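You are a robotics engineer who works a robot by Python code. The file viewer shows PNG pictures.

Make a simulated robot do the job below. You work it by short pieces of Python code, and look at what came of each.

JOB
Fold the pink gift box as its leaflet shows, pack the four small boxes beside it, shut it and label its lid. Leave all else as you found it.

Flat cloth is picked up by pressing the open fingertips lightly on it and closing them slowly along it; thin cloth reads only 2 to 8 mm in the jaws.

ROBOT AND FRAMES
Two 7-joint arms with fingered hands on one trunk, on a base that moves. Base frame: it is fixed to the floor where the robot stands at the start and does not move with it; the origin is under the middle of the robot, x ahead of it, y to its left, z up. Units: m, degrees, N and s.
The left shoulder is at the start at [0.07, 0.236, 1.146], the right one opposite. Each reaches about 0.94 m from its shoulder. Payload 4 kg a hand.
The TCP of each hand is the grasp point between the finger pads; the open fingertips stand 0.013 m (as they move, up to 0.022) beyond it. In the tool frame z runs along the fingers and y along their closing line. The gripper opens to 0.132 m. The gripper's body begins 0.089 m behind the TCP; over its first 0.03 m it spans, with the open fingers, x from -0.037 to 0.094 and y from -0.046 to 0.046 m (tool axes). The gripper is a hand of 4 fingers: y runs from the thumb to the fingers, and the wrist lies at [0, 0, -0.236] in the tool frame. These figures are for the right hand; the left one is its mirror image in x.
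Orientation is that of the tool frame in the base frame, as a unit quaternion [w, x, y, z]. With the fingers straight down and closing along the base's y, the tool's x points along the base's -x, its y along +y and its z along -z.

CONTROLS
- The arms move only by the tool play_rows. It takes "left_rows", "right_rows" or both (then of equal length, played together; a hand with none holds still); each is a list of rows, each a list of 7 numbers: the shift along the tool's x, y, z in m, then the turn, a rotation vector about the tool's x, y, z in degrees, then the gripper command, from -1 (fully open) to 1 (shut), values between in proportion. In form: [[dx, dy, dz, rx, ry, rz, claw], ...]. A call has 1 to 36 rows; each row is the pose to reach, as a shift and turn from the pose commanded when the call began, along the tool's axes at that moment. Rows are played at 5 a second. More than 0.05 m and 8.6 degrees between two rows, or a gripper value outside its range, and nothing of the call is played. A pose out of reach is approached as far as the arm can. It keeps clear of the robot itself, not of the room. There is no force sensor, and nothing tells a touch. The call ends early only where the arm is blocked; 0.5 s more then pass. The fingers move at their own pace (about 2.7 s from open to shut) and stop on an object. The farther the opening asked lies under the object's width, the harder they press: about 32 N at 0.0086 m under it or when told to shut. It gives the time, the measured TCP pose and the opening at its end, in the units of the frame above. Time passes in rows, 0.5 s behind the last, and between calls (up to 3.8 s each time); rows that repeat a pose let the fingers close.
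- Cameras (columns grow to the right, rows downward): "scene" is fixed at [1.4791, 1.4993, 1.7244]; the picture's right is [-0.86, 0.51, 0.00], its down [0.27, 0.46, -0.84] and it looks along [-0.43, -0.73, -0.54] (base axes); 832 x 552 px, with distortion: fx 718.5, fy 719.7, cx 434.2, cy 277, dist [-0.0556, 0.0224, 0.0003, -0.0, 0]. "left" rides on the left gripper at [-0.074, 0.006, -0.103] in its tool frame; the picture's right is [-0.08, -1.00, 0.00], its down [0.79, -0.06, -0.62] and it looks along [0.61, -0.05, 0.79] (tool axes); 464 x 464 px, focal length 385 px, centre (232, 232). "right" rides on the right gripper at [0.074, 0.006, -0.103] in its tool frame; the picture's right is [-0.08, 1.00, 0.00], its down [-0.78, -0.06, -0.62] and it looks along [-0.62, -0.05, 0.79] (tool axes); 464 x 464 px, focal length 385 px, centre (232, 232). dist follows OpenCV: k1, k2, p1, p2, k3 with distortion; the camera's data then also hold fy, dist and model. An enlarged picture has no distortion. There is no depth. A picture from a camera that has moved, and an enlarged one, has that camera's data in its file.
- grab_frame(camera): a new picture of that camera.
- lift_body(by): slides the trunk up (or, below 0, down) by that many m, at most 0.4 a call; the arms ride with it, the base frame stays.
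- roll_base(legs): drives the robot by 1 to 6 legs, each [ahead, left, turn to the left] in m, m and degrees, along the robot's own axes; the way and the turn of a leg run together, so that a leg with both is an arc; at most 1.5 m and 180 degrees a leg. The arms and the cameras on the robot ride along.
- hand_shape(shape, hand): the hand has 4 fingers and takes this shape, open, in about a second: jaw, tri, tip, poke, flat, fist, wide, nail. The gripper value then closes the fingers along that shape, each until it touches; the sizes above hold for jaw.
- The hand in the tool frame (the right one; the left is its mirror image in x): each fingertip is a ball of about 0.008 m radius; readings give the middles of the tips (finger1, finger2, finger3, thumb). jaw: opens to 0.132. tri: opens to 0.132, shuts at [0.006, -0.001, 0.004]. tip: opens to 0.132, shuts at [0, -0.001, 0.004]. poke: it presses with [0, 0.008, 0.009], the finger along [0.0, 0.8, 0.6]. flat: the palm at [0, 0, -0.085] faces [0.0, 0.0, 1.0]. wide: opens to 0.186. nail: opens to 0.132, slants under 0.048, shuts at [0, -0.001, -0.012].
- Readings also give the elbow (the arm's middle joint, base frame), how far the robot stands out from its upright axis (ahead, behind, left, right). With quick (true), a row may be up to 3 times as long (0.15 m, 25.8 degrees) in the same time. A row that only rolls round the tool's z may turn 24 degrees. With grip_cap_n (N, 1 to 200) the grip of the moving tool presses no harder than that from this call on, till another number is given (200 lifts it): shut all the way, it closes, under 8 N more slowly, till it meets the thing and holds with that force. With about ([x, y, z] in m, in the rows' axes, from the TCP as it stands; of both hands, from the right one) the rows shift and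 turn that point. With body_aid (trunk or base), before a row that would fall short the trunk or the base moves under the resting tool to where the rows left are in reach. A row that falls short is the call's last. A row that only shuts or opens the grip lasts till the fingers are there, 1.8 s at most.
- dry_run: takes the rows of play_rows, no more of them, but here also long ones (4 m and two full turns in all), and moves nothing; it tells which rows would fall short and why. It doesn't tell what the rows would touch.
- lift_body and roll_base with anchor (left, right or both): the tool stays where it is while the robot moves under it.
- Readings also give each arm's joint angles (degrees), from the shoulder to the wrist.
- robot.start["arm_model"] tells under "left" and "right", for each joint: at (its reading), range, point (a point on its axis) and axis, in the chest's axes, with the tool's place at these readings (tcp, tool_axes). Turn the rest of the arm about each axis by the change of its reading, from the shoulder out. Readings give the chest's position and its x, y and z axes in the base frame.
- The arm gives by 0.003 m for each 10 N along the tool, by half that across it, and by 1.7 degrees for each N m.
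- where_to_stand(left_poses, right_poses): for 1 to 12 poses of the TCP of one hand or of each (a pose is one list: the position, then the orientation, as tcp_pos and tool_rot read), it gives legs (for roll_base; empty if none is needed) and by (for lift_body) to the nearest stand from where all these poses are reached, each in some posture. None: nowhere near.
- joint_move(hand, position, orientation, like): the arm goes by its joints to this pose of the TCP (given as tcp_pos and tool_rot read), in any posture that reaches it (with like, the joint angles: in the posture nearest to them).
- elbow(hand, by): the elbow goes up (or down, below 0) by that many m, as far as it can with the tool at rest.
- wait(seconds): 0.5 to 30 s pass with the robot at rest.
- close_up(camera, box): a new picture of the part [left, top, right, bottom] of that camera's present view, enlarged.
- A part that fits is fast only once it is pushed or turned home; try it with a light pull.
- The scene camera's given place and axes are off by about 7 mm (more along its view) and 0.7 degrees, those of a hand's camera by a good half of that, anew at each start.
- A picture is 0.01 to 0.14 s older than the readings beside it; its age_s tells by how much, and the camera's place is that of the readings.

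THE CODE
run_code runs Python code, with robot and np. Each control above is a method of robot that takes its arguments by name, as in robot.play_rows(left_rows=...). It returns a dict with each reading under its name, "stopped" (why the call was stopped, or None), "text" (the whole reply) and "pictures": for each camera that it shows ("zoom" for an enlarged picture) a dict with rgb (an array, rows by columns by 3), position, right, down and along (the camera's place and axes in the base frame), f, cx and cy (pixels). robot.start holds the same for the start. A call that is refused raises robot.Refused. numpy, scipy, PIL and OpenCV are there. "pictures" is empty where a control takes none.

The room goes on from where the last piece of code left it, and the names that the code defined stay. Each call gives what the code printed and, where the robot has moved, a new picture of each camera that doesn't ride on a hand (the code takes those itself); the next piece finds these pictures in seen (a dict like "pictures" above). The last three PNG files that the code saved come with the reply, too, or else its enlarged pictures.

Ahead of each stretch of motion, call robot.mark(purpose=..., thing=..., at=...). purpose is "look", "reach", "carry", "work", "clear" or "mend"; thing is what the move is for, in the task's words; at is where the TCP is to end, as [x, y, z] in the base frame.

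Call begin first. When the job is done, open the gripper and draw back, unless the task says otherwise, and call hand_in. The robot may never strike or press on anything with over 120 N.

Request:
begin()

```text
The code runs in /workdir/runs/start0.
time_s: 0.0
left_tcp_pos: [0.318, 0.4623, 1.0504]
left_tool_rot: [-0.002, 0.001, 1.0, -0.001]
left_grip_width: 0.1317
left_shape: jaw
left_fingertips: [[-0.0231, 0.074, 0.0045], [-0.0005, 0.0732, 0.0049], [0.0226, 0.0743, 0.0052], [0.0002, -0.0766, 0.0032]]
left_joint angles: [19.6, 136.2, -10.2, 126.2, -71.9, 42.5, -149.2]
left_elbow: [0.0138, 0.4803, 1.3902]
right_tcp_pos: [0.5224, 0.0435, 0.9873]
right_tool_rot: [-0.001, 0.0, 1.0, 0.0]
right_grip_width: 0.1318
right_shape: jaw
right_fingertips: [[0.0233, 0.0743, 0.0052], [0.0008, 0.0744, 0.0057], [-0.023, 0.0735, 0.0043], [0.0003, -0.0738, 0.0039]]
right_joint angles: [118.3, 1.2, -102.3, 80.3, -83.7, 29.8, 77.7]
right_elbow: [0.3773, -0.2135, 1.3053]
trunk travel left (down, up): [-0.625, 0.315]
robot x, y, heading: [0.0002, 0.0009, 0.1]
stands out: [0.571, 0.288, 0.563, 0.296]
chest position: [0.0028, 0.0019, 1.1458]
chest axes: [[1.0, 0.0, -0.0026], [0.0, 1.0, -0.0018], [0.0026, 0.0018, 1.0]]
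at 0 s; pictures: scene
```

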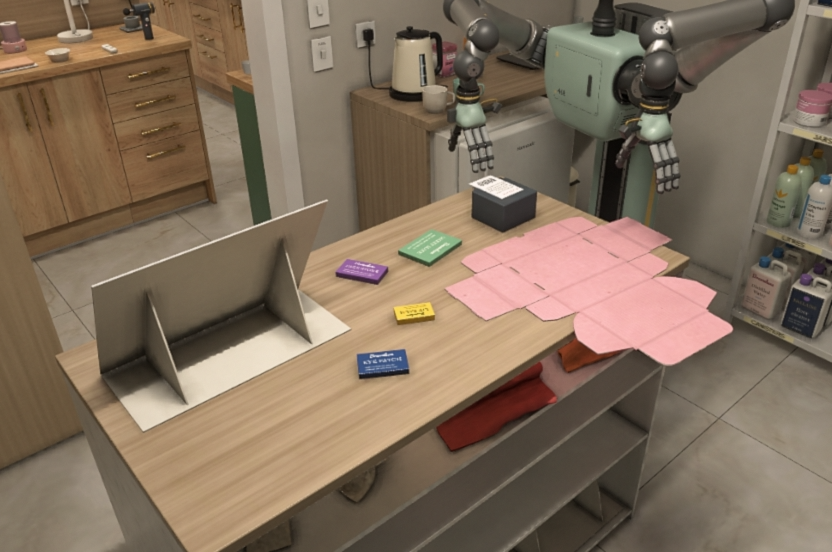

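```python
import numpy as np, cv2
from PIL import Image
print(robot.start.keys())
print(robot.start.get('arm_model'))
def save(p,name):
    Image.fromarray(np.asarray(p['rgb']).astype('uint8')).save(name)
r=robot.grab_frame(camera='left'); save(r['pictures']['left'],'l.png'); print({k:v for k,v in r['pictures']['left'].items() if k!='rgb'})
r=robot.grab_frame(camera='right'); save(r['pictures']['right'],'r.png'); print({k:v for k,v in r['pictures']['right'].items() if k!='rgb'})
r=robot.close_up(camera='scene',box=[430,160,750,380]); save(r['pictures']['zoom'],'z.png'); print({k:v for k,v in r['pictures']['zoom'].items() if k!='rgb'}, r['pictures']['zoom']['rgb'].shape)
print(r['text'])
```

```text
dict_keys(['stopped', 'text', 'time_s', 'left_tcp_pos', 'left_tool_rot', 'left_grip_width', 'left_shape', 'left_fingertips', 'left_joint angles', 'left_elbow', 'right_tcp_pos', 'right_tool_rot', 'right_grip_width', 'right_shape', 'right_fingertips', 'right_joint angles', 'right_elbow', 'trunk travel left (down, up)', 'robot x, y, heading', 'stands out', 'chest position', 'chest axes', 'pictures', 'arm_model'])
{'left': {'at': [19.64, 136.25, -10.16, 126.2, -71.94, 42.51, -149.23], 'range': [[-66.0, 170.0], [-23.0, 147.0], [-147.0, 147.0], [2.0, 144.0], [-84.0, 84.0], [-115.0, 115.0], [-172.0, 172.0]], 'point': [[0.067, 0.1602, 0.0007], [0.067, 0.2334, 0.0009], [0.0415, 0.3054, 0.0718], [0.0124, 0.4772, 0.2443], [0.2833, 0.4116, 0.2024], [0.3106, 0.4573, 0.1447], [0.3109, 0.4574, 0.0897]], 'axis': [[0.0, -1.0, -0.0018], [0.9409, -0.0006, 0.3387], [0.2446, -0.6903, -0.6809], [0.0646, 0.7122, -0.699], [-0.374, -0.6321, -0.6787], [-0.8596, 0.511, -0.0023], [-0.004, -0.0022, 1.0]], 'slides': [False, False, False, False, False, False, False], 'tcp': [0.3116, 0.4578, -0.0916], 'tool_axes':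 [[-1.0, -0.0006, -0.004], [-0.0006, 1.0, 0.0022], [0.004, 0.0022, -1.0]]}, 'right': {'at': [118.35, 1.23, -102.3, 80.29, -83.66, 29.77, 77.65], 'range': [[-66.0, 170.0], [-23.0, 147.0], [-147.0, 147.0], [2.0, 144.0], [-84.0, 84.0], [-115.0, 115.0], [-172.0, 172.0]], 'point': [[0.067, -0.1643, 0.0002], [0.067, -0.2376, 0.0], [0.1585, -0.2399, 0.0497], [0.3759, -0.2147, 0.1602], [0.4772, 0.0482, 0.15], [0.5156, 0.04, 0.082], [0.5158, 0.0402, 0.027]], 'axis': [[0.0, -1.0, -0.0018], [0.4771, 0.0016, -0.8788], [0.8786, -0.0224, 0.477], [-0.4621, 0.2115, 0.8612], [0.8458, -0.1869, 0.4997], [0.214, 0.9768, 0.0032], [0.0043, 0.0023, -1.0]], 'slides': [False, False, False, False, False, False, False], 'tcp': [0.5166, 0.0406, -0.1543], 'tool_axes': [[-1.0, 0.0002, -0.0043], [0.0001, 1.0, 0.0023], [0.0043, 0.0023, -1.0]]}}
{'position': array([0.3913, 0.4667, 1.1531]), 'right': array([ 0.0762, -0.9971,  0.0014]), 'down': array([-0.7845, -0.0591,  0.6173]), 'along': array([-0.6154, -0.048 , -0.7868]), 'f': 385.4, 'cx': 232.0, 'cy': 232.0, 'age_s': 0.044}
{'position': array([0.4457, 0.0496, 1.0912]), 'right': array([ 7.860e-02,  9.969e-01, -5.000e-04]), 'down': array([ 0.7853, -0.0617,  0.6161]), 'along': array([ 0.6142, -0.0488, -0.7877]), 'f': 385.4, 'cx': 232.0, 'cy': 232.0, 'age_s': 0.043}
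{'position': array([1.4791, 1.4993, 1.7244]), 'right': array([-0.8602,  0.5099,  0.    ]), 'down': array([ 0.2731,  0.4607, -0.8445]), 'along': array([-0.4306, -0.7265, -0.5355]), 'f': 1780.2, 'cx': 25.3, 'cy': 292.8, 'age_s': 0.051} (550, 832, 3)
2.48 times; it has an f, cx and cy of its own
at 0 s; pictures: l.png, r.png, z.png
```

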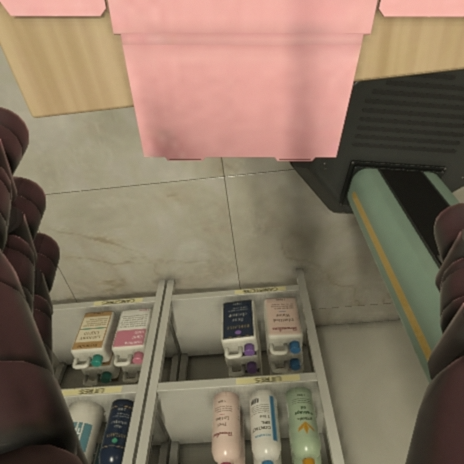

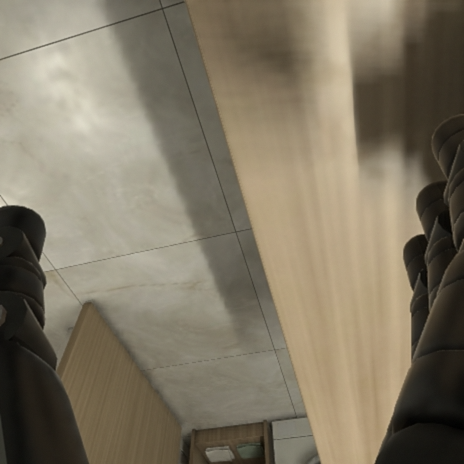

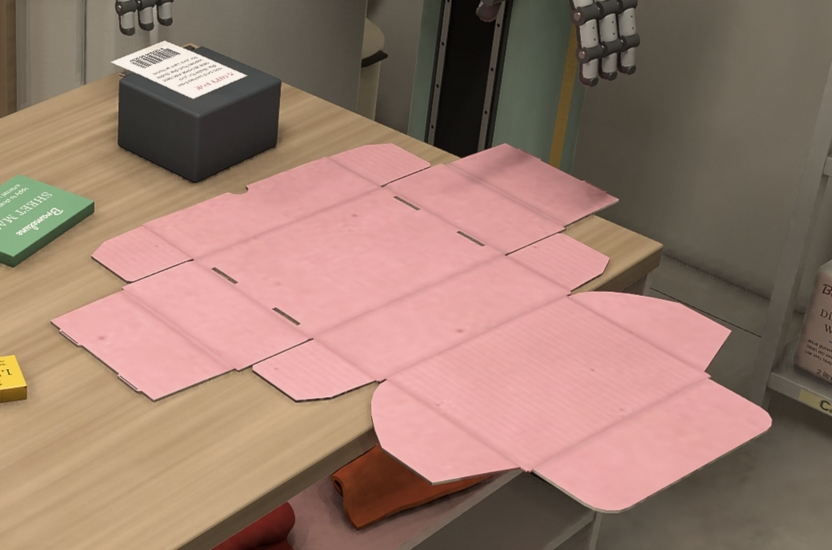

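```python
S0=robot.grab_frame(camera='scene')['pictures']['scene']; save(S0,'scene0.png')
print({k:v for k,v in S0.items() if k!='rgb'})
L0=robot.grab_frame(camera='left')['pictures']['left']
r=robot.close_up(camera='scene',box=[60,180,380,440]); save(r['pictures']['zoom'],'z1.png')
r=robot.close_up(camera='scene',box=[310,215,490,395]); save(r['pictures']['zoom'],'z2.png')
r=robot.close_up(camera='scene',box=[440,160,560,240]); save(r['pictures']['zoom'],'z3.png')
```

```text
{'position': array([1.4791, 1.4993, 1.7244]), 'right': array([-0.8602,  0.5099,  0.    ]), 'down': array([ 0.2731,  0.4607, -0.8445]), 'along': array([-0.4306, -0.7265, -0.5355]), 'f': 718.5, 'cx': 434.2, 'cy': 277.0, 'fy': 719.7, 'dist': array([-0.0556,  0.0224,  0.0003, -0.    ,  0.    ]), 'model': 'radial', 'age_s': 0.051}
at 0 s; pictures: z1.png, z2.png, z3.png
```

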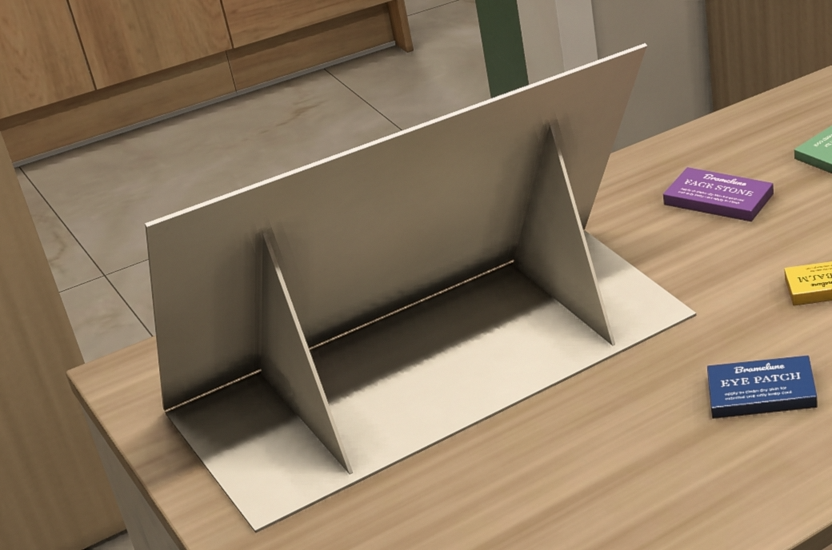

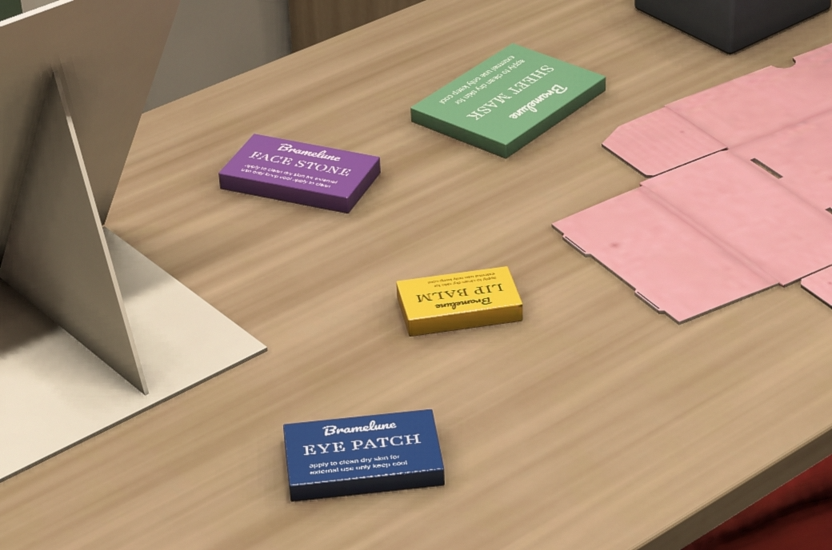

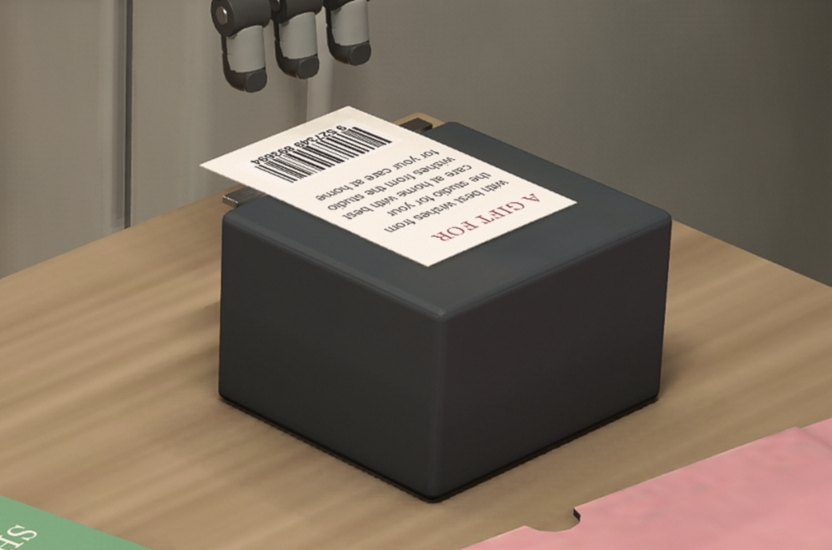

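```python
def ray(p,u,v):
    f=p['f']; fy=p.get('fy',f)
    if 'dist' in p and p['dist'] is not None:
        K=np.array([[f,0,p['cx']],[0,fy,p['cy']],[0,0,1]])
        x,y=cv2.undistortPoints(np.array([[[u,v]]],float),K,np.array(p['dist'],float))[0,0]
    else:
        x=(u-p['cx'])/f; y=(v-p['cy'])/fy
    d=np.array(p['along'])+x*np.array(p['right'])+y*np.array(p['down'])
    return np.array(p['position'],float),d/np.linalg.norm(d)
def onz(p,u,v,z):
    o,d=ray(p,u,v); return o+d*(z-o[2])/d[2]
def tri(*obs):
    A=np.zeros((3,3));b=np.zeros(3);rs=[]
    for p,u,v in obs:
        o,d=ray(p,u,v);M=np.eye(3)-np.outer(d,d);A+=M;b+=M@o;rs.append((o,M))
    X=np.linalg.solve(A,b)
    return X,[round(float(np.linalg.norm(M@(X-o))),4) for o,M in rs]
def proj(p,X):
    d=np.array(X,float)-p['position'];z=d@p['along'];x=d@p['right']/z;y=d@p['down']/z
    if 'dist' in p and p['dist'] is not None:
        k1,k2,p1,p2,k3=p['dist'];r2=x*x+y*y;s=1+k1*r2+k2*r2*r2+k3*r2**3
        x,y=x*s+2*p1*x*y+p2*(r2+2*x*x),y*s+p1*(r2+2*y*y)+2*p2*x*y
    return np.array([p['cx']+p['f']*x,p['cy']+p.get('fy',p['f'])*y])
np.set_printoptions(precision=4,suppress=True,linewidth=150)
Z0=robot.close_up(camera='scene',box=[430,160,750,380])['pictures']['zoom']
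print(tri((L0,143,157),(Z0,619,202)))
print(tri((L0,338,157),(Z0,505,144)))
print(tri((L0,35,117),(Z0,663,244)))
LZ=robot.close_up(camera='left',box=[0,0,464,232])['pictures']['zoom']; save(LZ,'z.png')
for z in (0.8,):
  for n,(u,v) in dict(tab1=(56,355),tab2=(690,257),tab3=(188,551),leaf1=(100,375),leaf2=(142,431),leaf3=(350,327)).items():
    print(n,onz(S0,u,v,z))
```

```text
(array([0.2522, 0.5234, 0.8956]), [0.0029, 0.0029])
(array([0.2642, 0.3816, 0.898 ]), [0.0036, 0.0036])
(array([0.2753, 0.5976, 0.8937]), [0.0041, 0.0041])
tab1 [1.5657 0.1042 0.8   ]
tab2 [0.1307 0.494  0.8   ]
tab3 [1.4506 0.7202 0.8   ]
leaf1 [1.4961 0.2186 0.8   ]
leaf2 [1.4561 0.4225 0.8   ]
leaf3 [0.9958 0.3259 0.8   ]
at 0 s; pictures: z.png
```

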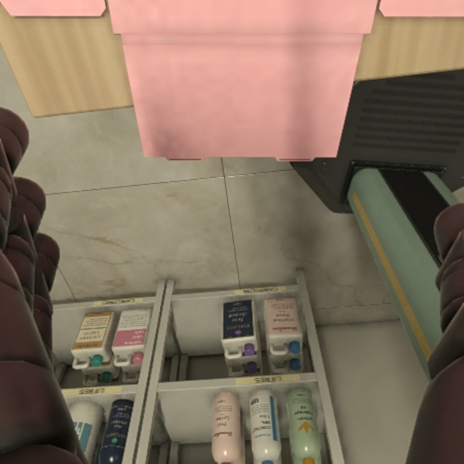

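```python
def projN(p,X):
    d=X-p['position'];z=d@p['along'];x=d@p['right']/z;y=d@p['down']/z
    if 'dist' in p and p['dist'] is not None:
        k1,k2,p1,p2,k3=p['dist'];r2=x*x+y*y;s=1+k1*r2+k2*r2*r2+k3*r2**3
        x,y=x*s+2*p1*x*y+p2*(r2+2*x*x),y*s+p1*(r2+2*y*y)+2*p2*x*y
    return p['cx']+p['f']*x,p['cy']+p.get('fy',p['f'])*y
def topdown(p,x0,x1,y0,y1,z,res,name,grid=0.05):
    xs=np.arange(x0,x1,res);ys=np.arange(y1,y0,-res)
    X,Y=np.meshgrid(xs,ys);P=np.stack([X,Y,np.full_like(X,z)],-1)
    u,v=projN(p,P)
    im=cv2.remap(np.asarray(p['rgb']).astype('uint8'),u.astype('float32'),v.astype('float32'),cv2.INTER_CUBIC)
    im=im.copy()
    if grid:
        for gx in np.arange(np.ceil(x0/grid)*grid,x1,grid):
            c=int(round((gx-x0)/res)); ov=im.copy();cv2.line(ov,(c,0),(c,im.shape[0]),(0,255,255),1);im=cv2.addWeighted(ov,.3,im,.7,0);cv2.putText(im,'%.2f'%gx,(c+2,12),0,.35,(0,0,255),1)
        for gy in np.arange(np.ceil(y0/grid)*grid,y1,grid):
            c=int(round((y1-gy)/res)); ov=im.copy();cv2.line(ov,(0,c),(im.shape[1],c),(0,255,255),1);im=cv2.addWeighted(ov,.3,im,.7,0);cv2.putText(im,'%.2f'%gy,(2,c-2),0,.35,(0,0,255),1)
    Image.fromarray(im).save(name)
topdown(S0,0.1,1.7,0.0,1.0,0.895,0.0015,'td.png',0.1)
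topdown(Z0,0.2,0.85,0.25,0.9,0.897,0.0007,'td2.png')
```

```text
at 0 s; pictures: td.png, td2.png
```

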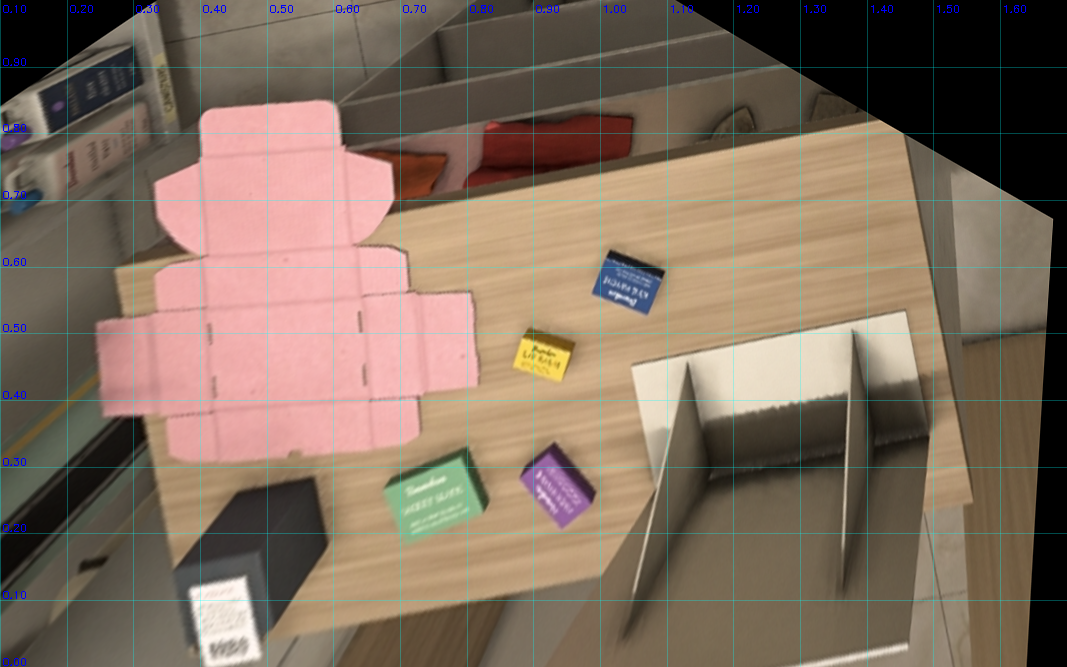

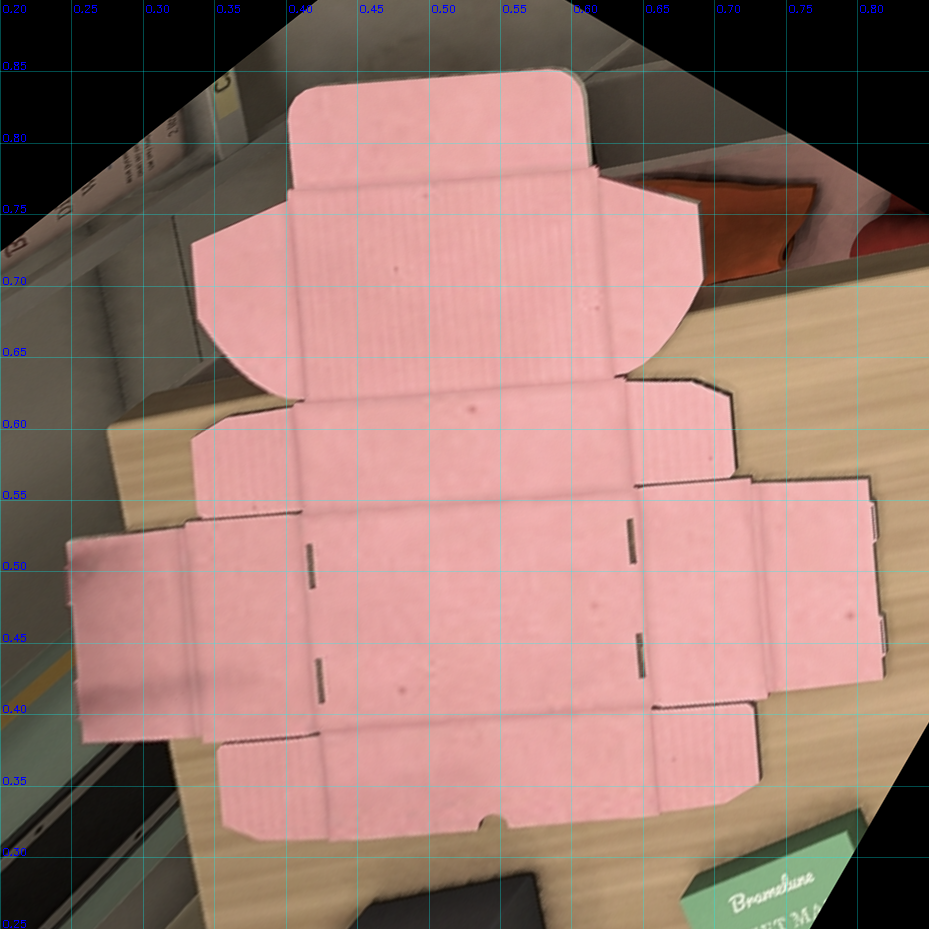

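```python
for n,(u,v,z) in dict(shelf_foot=(738,316,0),shelf_foot2=(830,352,0),counter_corner=(430,126,0.9),counter_c2=(351,93,0.9),counter_c3=(545,88,0.9),wallfoot=(690,268,0),tabfoot=(630,520,0),tabfoot2=(560,550,0)).items():
    print(n,onz(S0,u,v,z))
topdown(S0,-1.2,1.7,-1.3,1.3,0.0,0.003,'td.png',0.2)
topdown(S0,-0.7,1.7,-1.1,1.1,0.895,0.0025,'td2.png',0.2)
r=robot.close_up(camera='scene',box=[420,0,832,275]); save(r['pictures']['zoom'],'z1.png')
```

```text
shelf_foot [-0.8419  0.0654  0.    ]
shelf_foot2 [-0.9581  0.4163  0.    ]
counter_corner [ 0.3664 -0.4045  0.9   ]
counter_c2 [ 0.4423 -0.8401  0.9   ]
counter_c3 [-0.1986 -0.5293  0.9   ]
wallfoot [-0.9601 -0.3063  0.    ]
tabfoot [0.2765 0.6005 0.    ]
tabfoot2 [0.5191 0.5753 0.    ]
at 0 s; pictures: td.png, td2.png, z1.png
```

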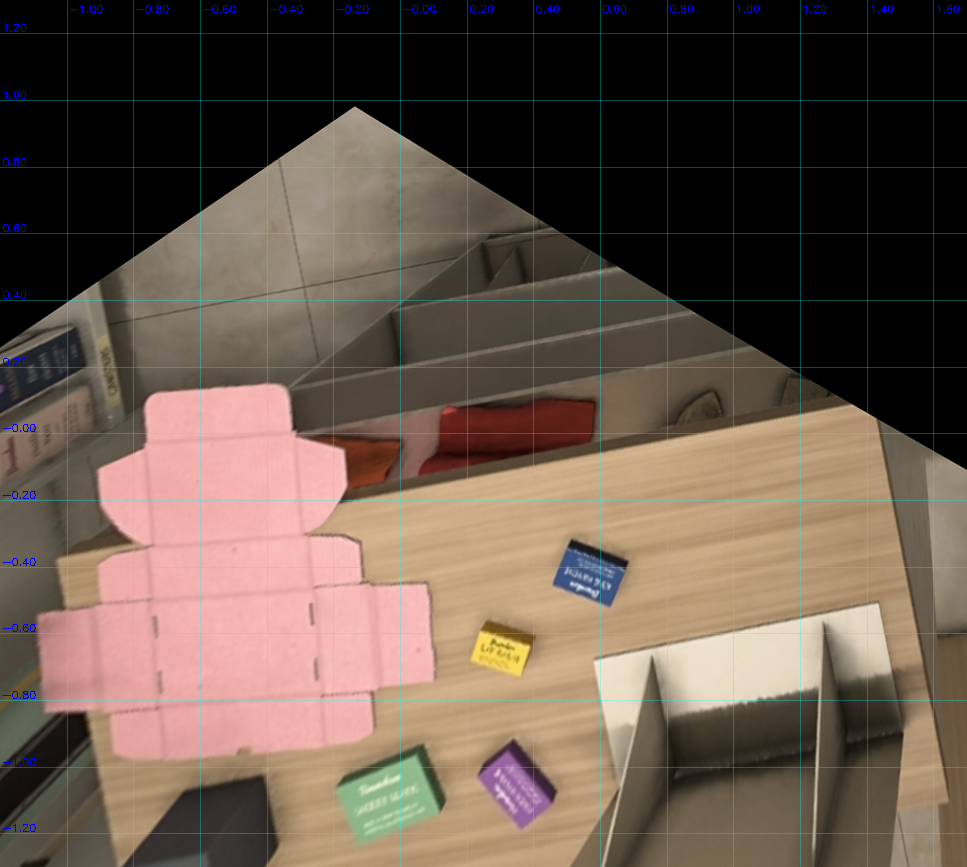

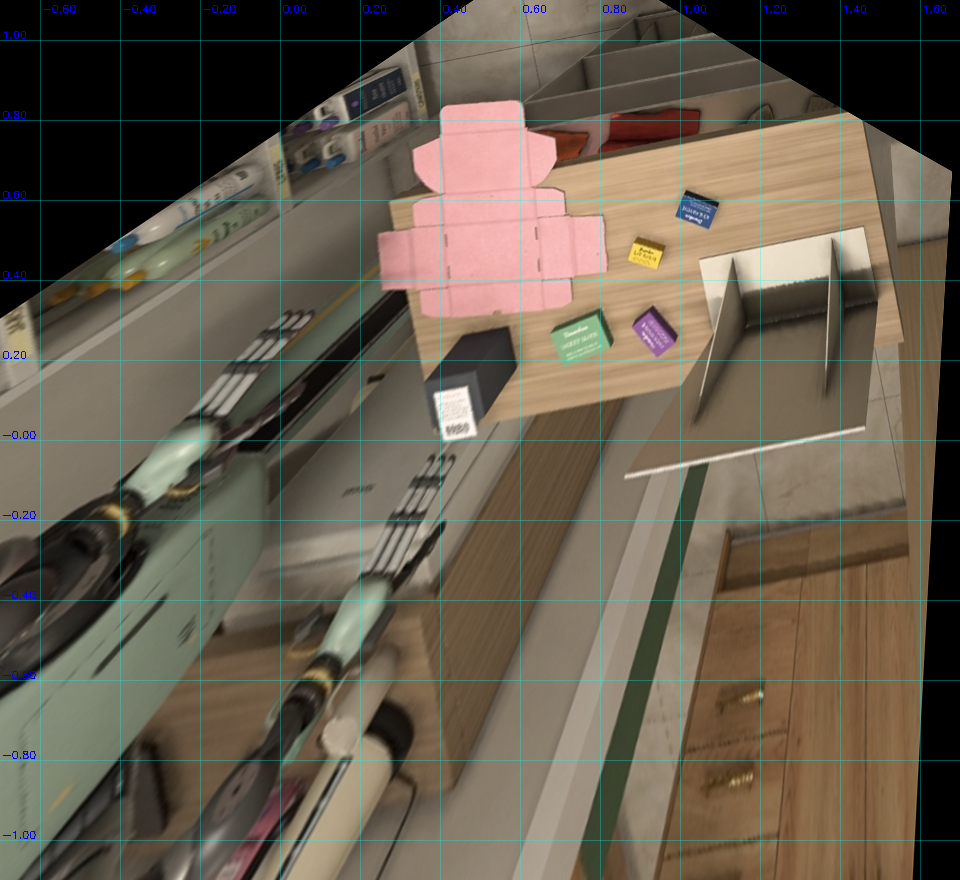

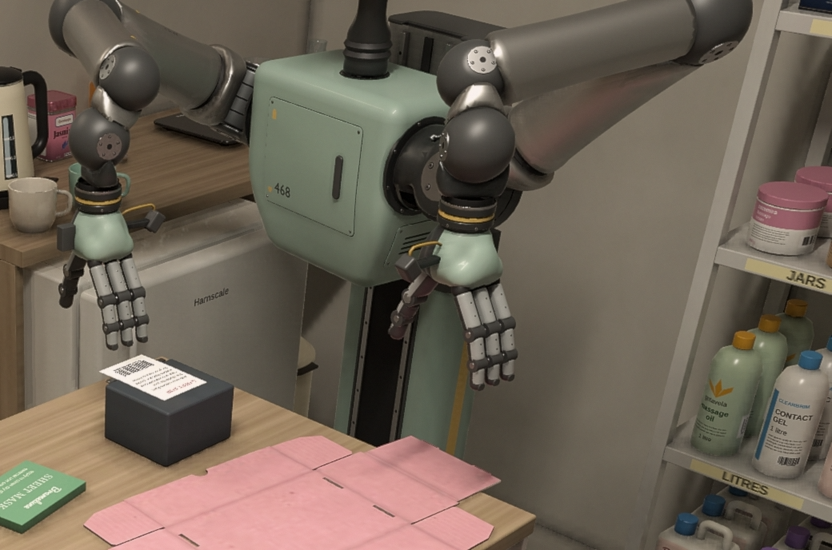

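```python
from scipy.spatial.transform import Rotation as Rot, Slerp
def q2R(q): return Rot.from_quat([q[1],q[2],q[3],q[0]]).as_matrix()
def R2q(R):
    x,y,z,w=Rot.from_matrix(R).as_quat(); return [float(w),float(x),float(y),float(z)]
def Rx(a): return Rot.from_euler('x',a,degrees=True).as_matrix()
def Ry(a): return Rot.from_euler('y',a,degrees=True).as_matrix()
def Rz(a): return Rot.from_euler('z',a,degrees=True).as_matrix()
def unit(v): v=np.array(v,float); return v/np.linalg.norm(v)
def Ryz(y,z):
    z=unit(z); y=np.array(y,float); y=unit(y-z*(y@z)); return np.column_stack([np.cross(y,z),y,z])
DOWN=np.array([[-1,0,0],[0,1,0],[0,0,-1.]])
ST={'last':robot.start}
CMD={h:[np.array(robot.start[h+'_tcp_pos'],float),q2R(robot.start[h+'_tool_rot']),-1.0] for h in('left','right')}
def meas(h,r=None):
    r=r or ST['last']; return np.array(r[h+'_tcp_pos'],float),q2R(r[h+'_tool_rot'])
def sync(h,r=None):
    p,R=meas(h,r); CMD[h][0]=p; CMD[h][1]=R
def ang(Ra,Rb): return np.degrees(np.linalg.norm(Rot.from_matrix(Ra.T@Rb).as_rotvec()))
def seg(a,b,n):
    sl=Slerp([0,1],Rot.from_matrix([a[1],b[1]]))
    return [(a[0]+(np.array(b[0])-a[0])*t,sl(t).as_matrix(),a[2]+(b[2]-a[2])*t) for t in np.arange(1,n+1)/n]
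def nsteps(a,b,v=0.04,w=7.5): return int(max(1,np.ceil(np.linalg.norm(np.array(b[0])-a[0])/v-1e-6),np.ceil(ang(a[1],b[1])/w-1e-6)))
def path(h,wps,v=0.04,w=7.5,start=None):
    cur=start or tuple(CMD[h]); out=[]
    for wp in wps:
        b=(np.array(wp[0],float),wp[1] if wp[1] is not None else cur[1],wp[2] if wp[2] is not None else cur[2])
        n=nsteps(cur,b,wp[3] if len(wp)>3 else v,w); out+=seg(cur,b,n); cur=b
    return out
def torows(base,poses):
    p0,R0=base[0],base[1]
    return [[*map(float,R0.T@(p-p0)),*map(float,np.degrees(Rot.from_matrix(R0.T@R).as_rotvec())),float(np.clip(g,-1,1))] for p,R,g in poses]
def brief(r):
    s='t=%.1f stopped=%s'%(r['time_s'],r['stopped'])
    for h in('left','right'):
        p,R=meas(h,r); s+='\n %s p=%s err=%s %.1fdeg w=%.4f j=%s el=%s'%(h,p,np.round((p-CMD[h][0])*1000,1),ang(R,CMD[h][1]),r[h+'_grip_width'],r[h+'_joint angles'],r[h+'_elbow'])
    return s
def play(left=None,right=None,show=True,**kw):
    P={h:list(v) for h,v in(('left',left),('right',right)) if v}
    n=max(len(v) for v in P.values())
    for v in P.values(): v+= [v[-1]]*(n-len(v))
    k=int(np.ceil(n/36)); m=int(np.ceil(n/k))
    for i in range(0,n,m):
        args={h+'_rows':torows(CMD[h],v[i:i+m]) for h,v in P.items()}
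        r=robot.play_rows(**args,**kw); ST['last']=r
        for h,v in P.items(): CMD[h]=list(v[min(i+m,n)-1])
        if r['stopped']:
            print('STOPPED',r['text']); 
            for h in P: sync(h,r)
            break
    if show: print(brief(r))
    return r
def dry(left=None,right=None):
    P={h:list(v) for h,v in(('left',left),('right',right)) if v}
    n=max(len(v) for v in P.values())
    for v in P.values(): v+= [v[-1]]*(n-len(v))
    idx=list(range(n)) if n<=36 else sorted(set(np.round(np.linspace(0,n-1,36)).astype(int)))
    r=robot.dry_run(**{h+'_rows':torows(CMD[h],[v[i] for i in idx]) for h,v in P.items()}); print(r['text']); return r
def gw(w): return float(np.clip(1-2*w/0.132,-1,1))
def cam(c,name=None):
    p=robot.grab_frame(camera=c)['pictures'][c]
    if name: save(p,name)
    return p
def zoom(c,box,name=None):
    p=robot.close_up(camera=c,box=[int(b) for b in box])['pictures']['zoom']
    if name: save(p,name)
    return p
Rl=Rz(42)@Ry(-38)@DOWN
print(Rl, Rl@np.array([-0.62,-0.05,0.79]))
pl=np.array([0.76,-0.15,1.12])
pp=path('right',[(pl,Rl,-1)]); dry(right=pp)
```

```text
[[-0.5856 -0.6691  0.4575]
 [-0.5273  0.7431  0.412 ]
 [-0.6157  0.     -0.788 ]] [ 0.758   0.6152 -0.2408]
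every row is in reach
right fingertips at the last pose, as now bent (base frame): [[0.697, -0.106, 1.104], [0.711, -0.093, 1.118], [0.724, -0.081, 1.132], [0.81, -0.205, 1.119]]
at 0 s; pictures: scene
```

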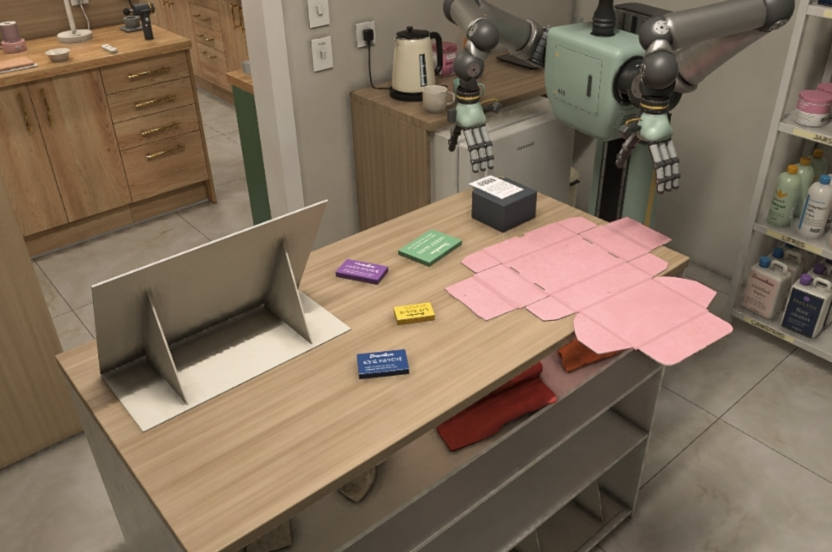

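```python
robot.mark(purpose='look',thing='leaflet',at=pl.tolist())
r=play(right=pp)
RC=cam('right','r.png')
```

```text
t=2.9 stopped=None
 left p=[0.3182 0.4619 1.0503] err=[ 0.2 -0.4 -0.1] 0.0deg w=0.1317 j=[19.7, 136.2, -10.3, 126.1, -72.0, 42.5, -149.5] el=[0.0132, 0.4784, 1.3852]
 right p=[ 0.7594 -0.1519  1.1207] err=[-0.6 -1.9  0.7] 0.3deg w=0.1318 j=[126.2, 28.7, -118.6, 68.0, -49.5, 31.8, 12.6] el=[0.3359, -0.378, 1.3232]
at 3 s; pictures: scene, r.png
```

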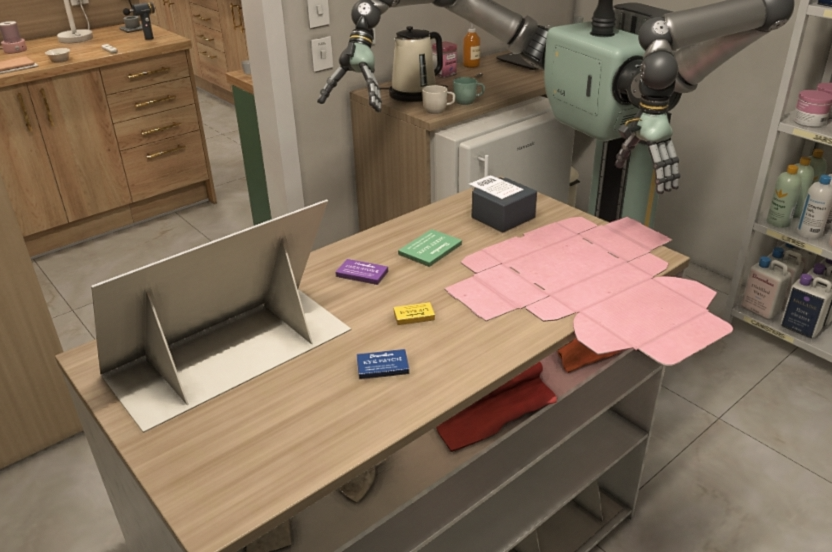

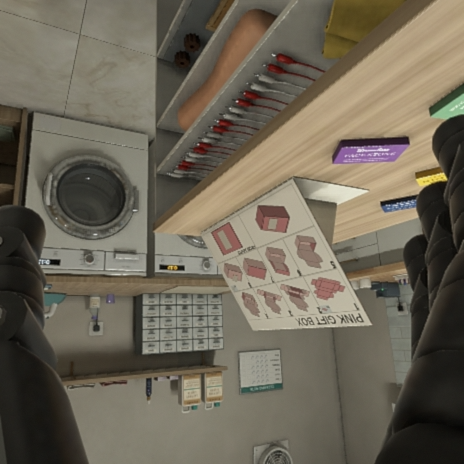

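```python
RL=zoom('right',[195,165,380,350]); print(RL['rgb'].shape, RL['f'])
# leaflet corners in RC: TL, TR, BR, BL (as read)
cs=[(371,325),(252,331),(201,233),(293,179)]
Wd,Hd=1600,1000
dst=np.float32([[0,0],[Wd,0],[Wd,Hd],[0,Hd]])
acc=np.zeros((Hd,Wd,3));wt=np.zeros((Hd,Wd,1))
for bx in ([195,165,275,245],[255,165,335,245],[195,215,275,295],[250,215,330,295],[300,215,380,295],[215,265,295,345],[255,265,335,345],[300,265,380,345]):
    z=zoom('right',bx)
    src=np.float32([proj(z,RC['position']+ray(RC,*c)[1]) for c in cs])
    H=cv2.getPerspectiveTransform(src,dst)
    im=cv2.warpPerspective(np.asarray(z['rgb']).astype('float32'),H,(Wd,Hd),flags=cv2.INTER_CUBIC)
    m=cv2.warpPerspective(np.pad(np.ones((z['rgb'].shape[0]-8,z['rgb'].shape[1]-8),'float32'),4),H,(Wd,Hd))[...,None]
    acc+=im*m;wt+=m
LEAF=np.clip(acc/np.maximum(wt,1e-3)*1.35,0,255).astype('uint8')
Image.fromarray(LEAF).save('leaf.png')
```

```text
(464, 464, 3) 966.7
at 3 s; pictures: leaf.png
```

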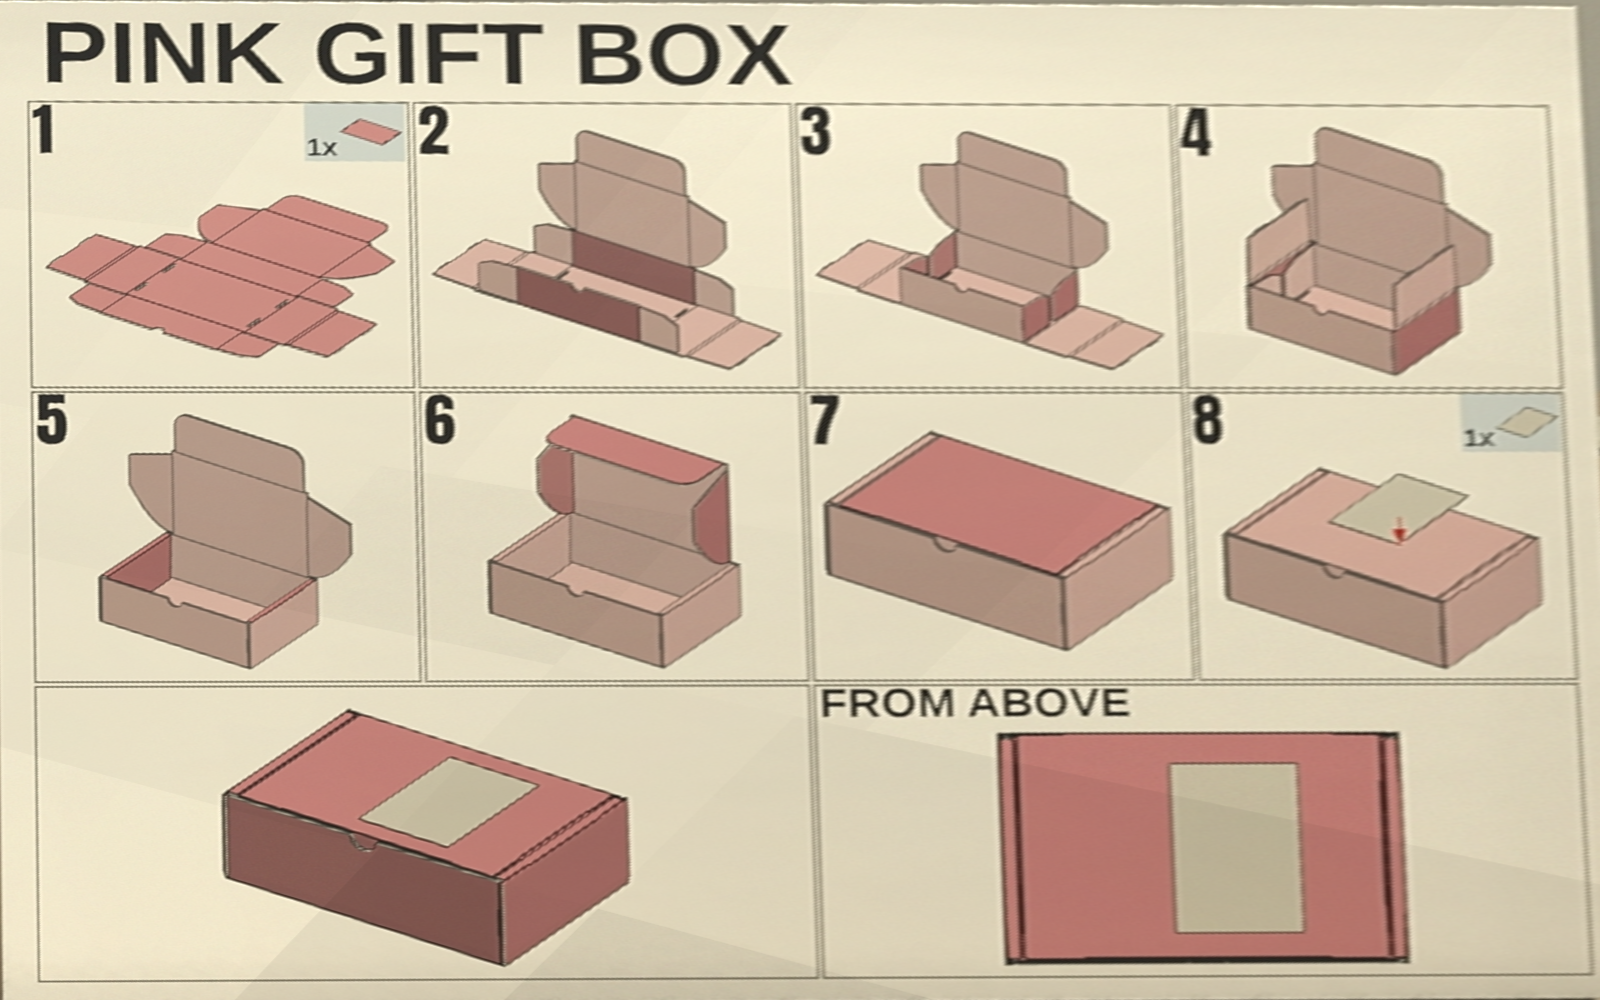

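```python
ZA=zoom('scene',[438,240,576,332],'z1.png')
ZB=zoom('scene',[560,205,698,297],'z2.png')
Image.fromarray(LEAF[380:1000,0:1600]).save('z3.png')
print(ZA['f'])
```

```text
4294.3
at 3 s; pictures: z1.png, z2.png, z3.png
```

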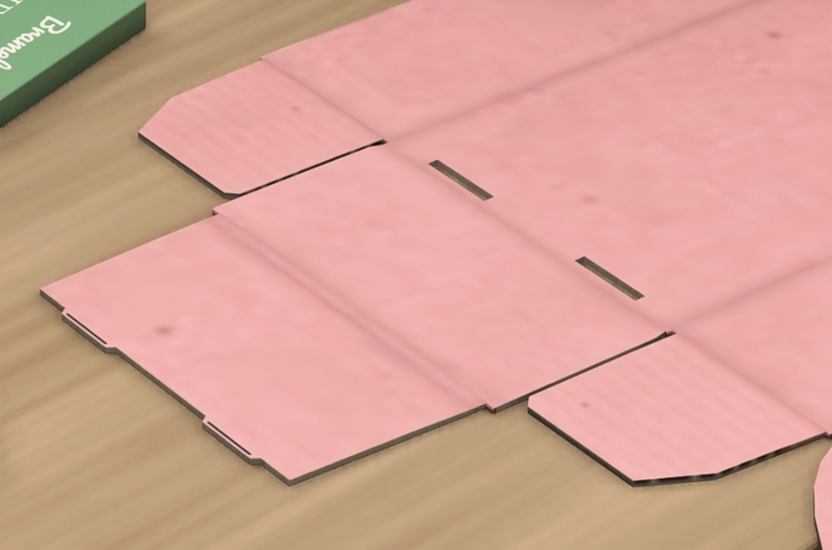

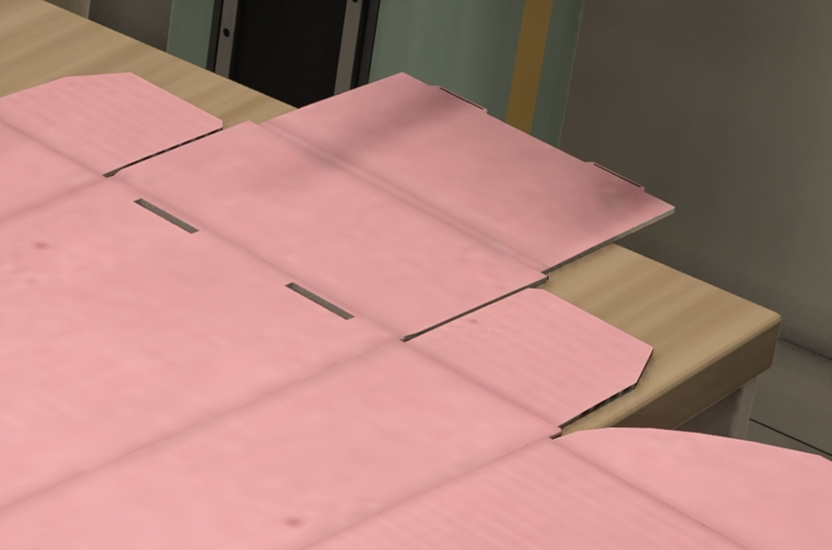

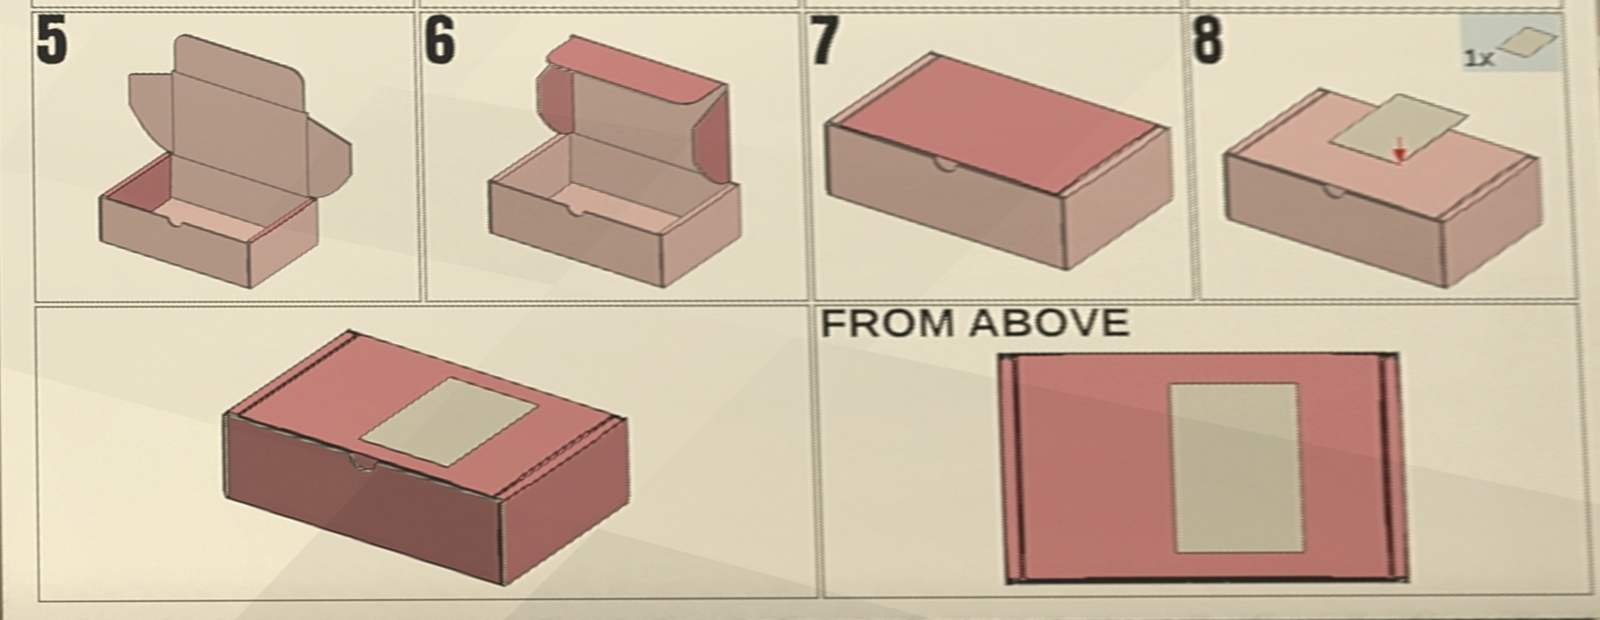

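```python
def tips(h,r=None):
    r=r or ST['last']; p,R=meas(h,r); return np.array([p+R@np.array(t) for t in r[h+'_fingertips']])
def overlay(p,pts,name,col=(0,255,0),rad=None,scale=1):
    im=np.asarray(p['rgb']).astype('uint8').copy()
    if scale!=1: im=cv2.resize(im,None,fx=scale,fy=scale,interpolation=cv2.INTER_CUBIC)
    for X in pts:
        u,v=(proj(p,X)+0.5)*scale-0.5; rr=3 if rad is None else rad*p['f']*scale/((X-p['position'])@p['along'])
        cv2.circle(im,(int(u*16),int(v*16)),int(rr*16),col,1,cv2.LINE_AA,4)
    Image.fromarray(im).save(name)
ZH1=zoom('scene',[585,112,723,204]); overlay(ZH1,tips('left'),'z1.png',rad=0.008)
ZH2=zoom('scene',[285,30,423,122]); overlay(ZH2,tips('right'),'z2.png',rad=0.008)
print([proj(ZH1,t) for t in tips('left')]); print([proj(ZH2,t) for t in tips('right')])
T1=tips('left').copy();T2=tips('right').copy()
overlay(RC,tips('right'),'z3.png',rad=0.008,scale=2)
```

```text
[array([438.0003, 487.0607]), array([480.6579, 473.4321]), array([527.5953, 461.3476]), array([201.1273, 326.7916])]
[array([552.2112, 478.4012]), array([535.8343, 461.8889]), array([516.7318, 439.3649]), array([220.7447, 423.1352])]
at 3 s; pictures: z1.png, z2.png, z3.png
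```

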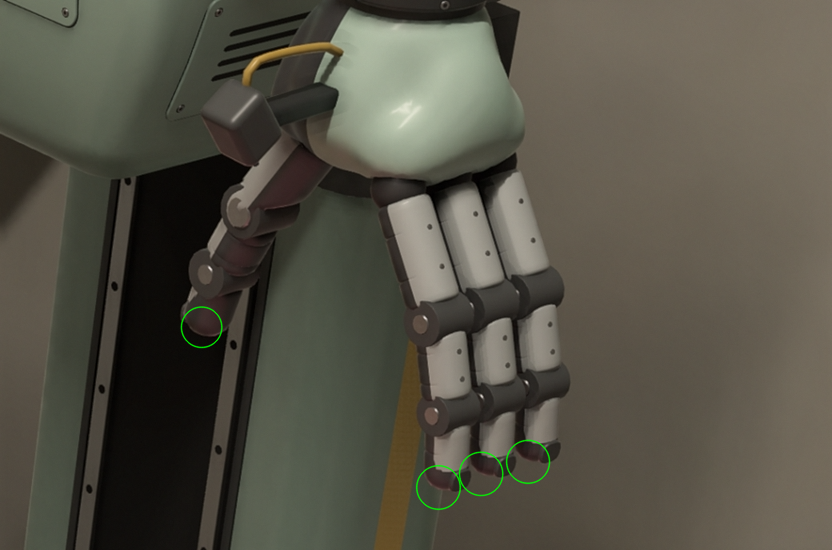

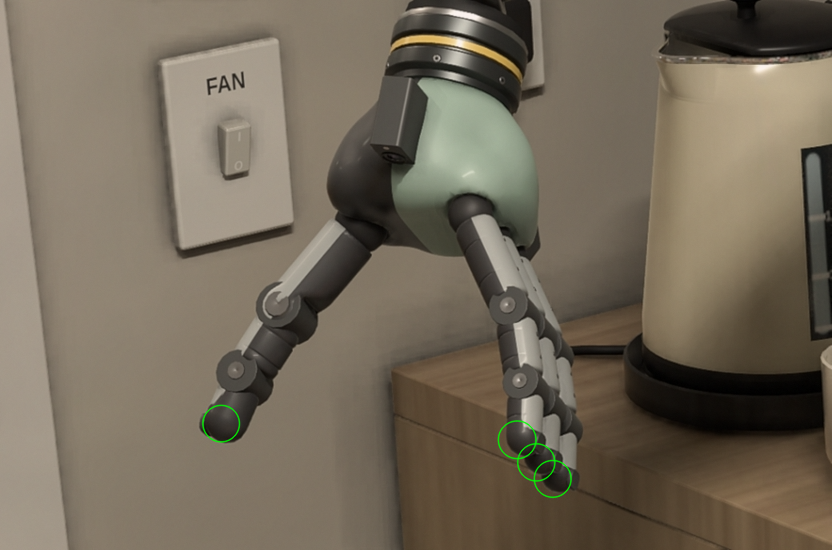

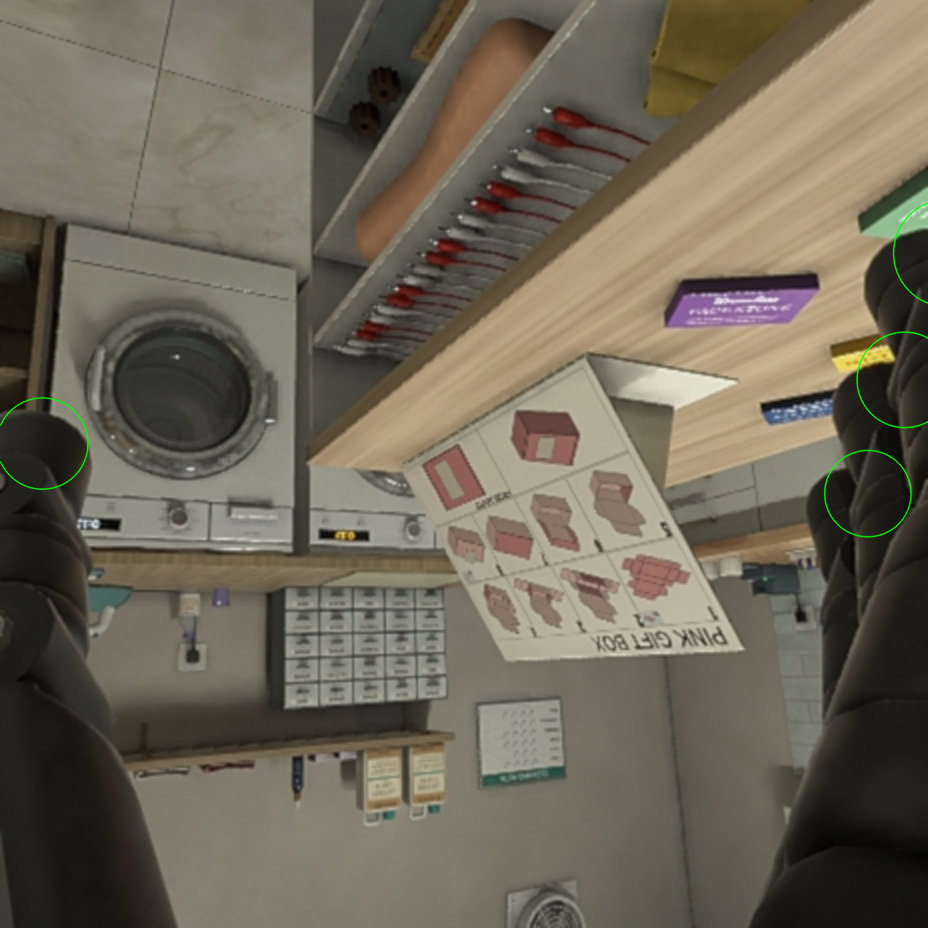

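```python
ZC=zoom('scene',[565,268,740,376],'z1.png')
ZD=zoom('scene',[480,205,618,297],'z2.png')
L1=cam('left'); Image.fromarray(cv2.resize(np.asarray(L1['rgb'])[0:200].astype('uint8'),None,fx=3,fy=3,interpolation=cv2.INTER_CUBIC)).save('z3.png')
L1pose=meas('left'); RCpose=meas('right')
```

```text
at 3 s; pictures: z1.png, z2.png, z3.png
```

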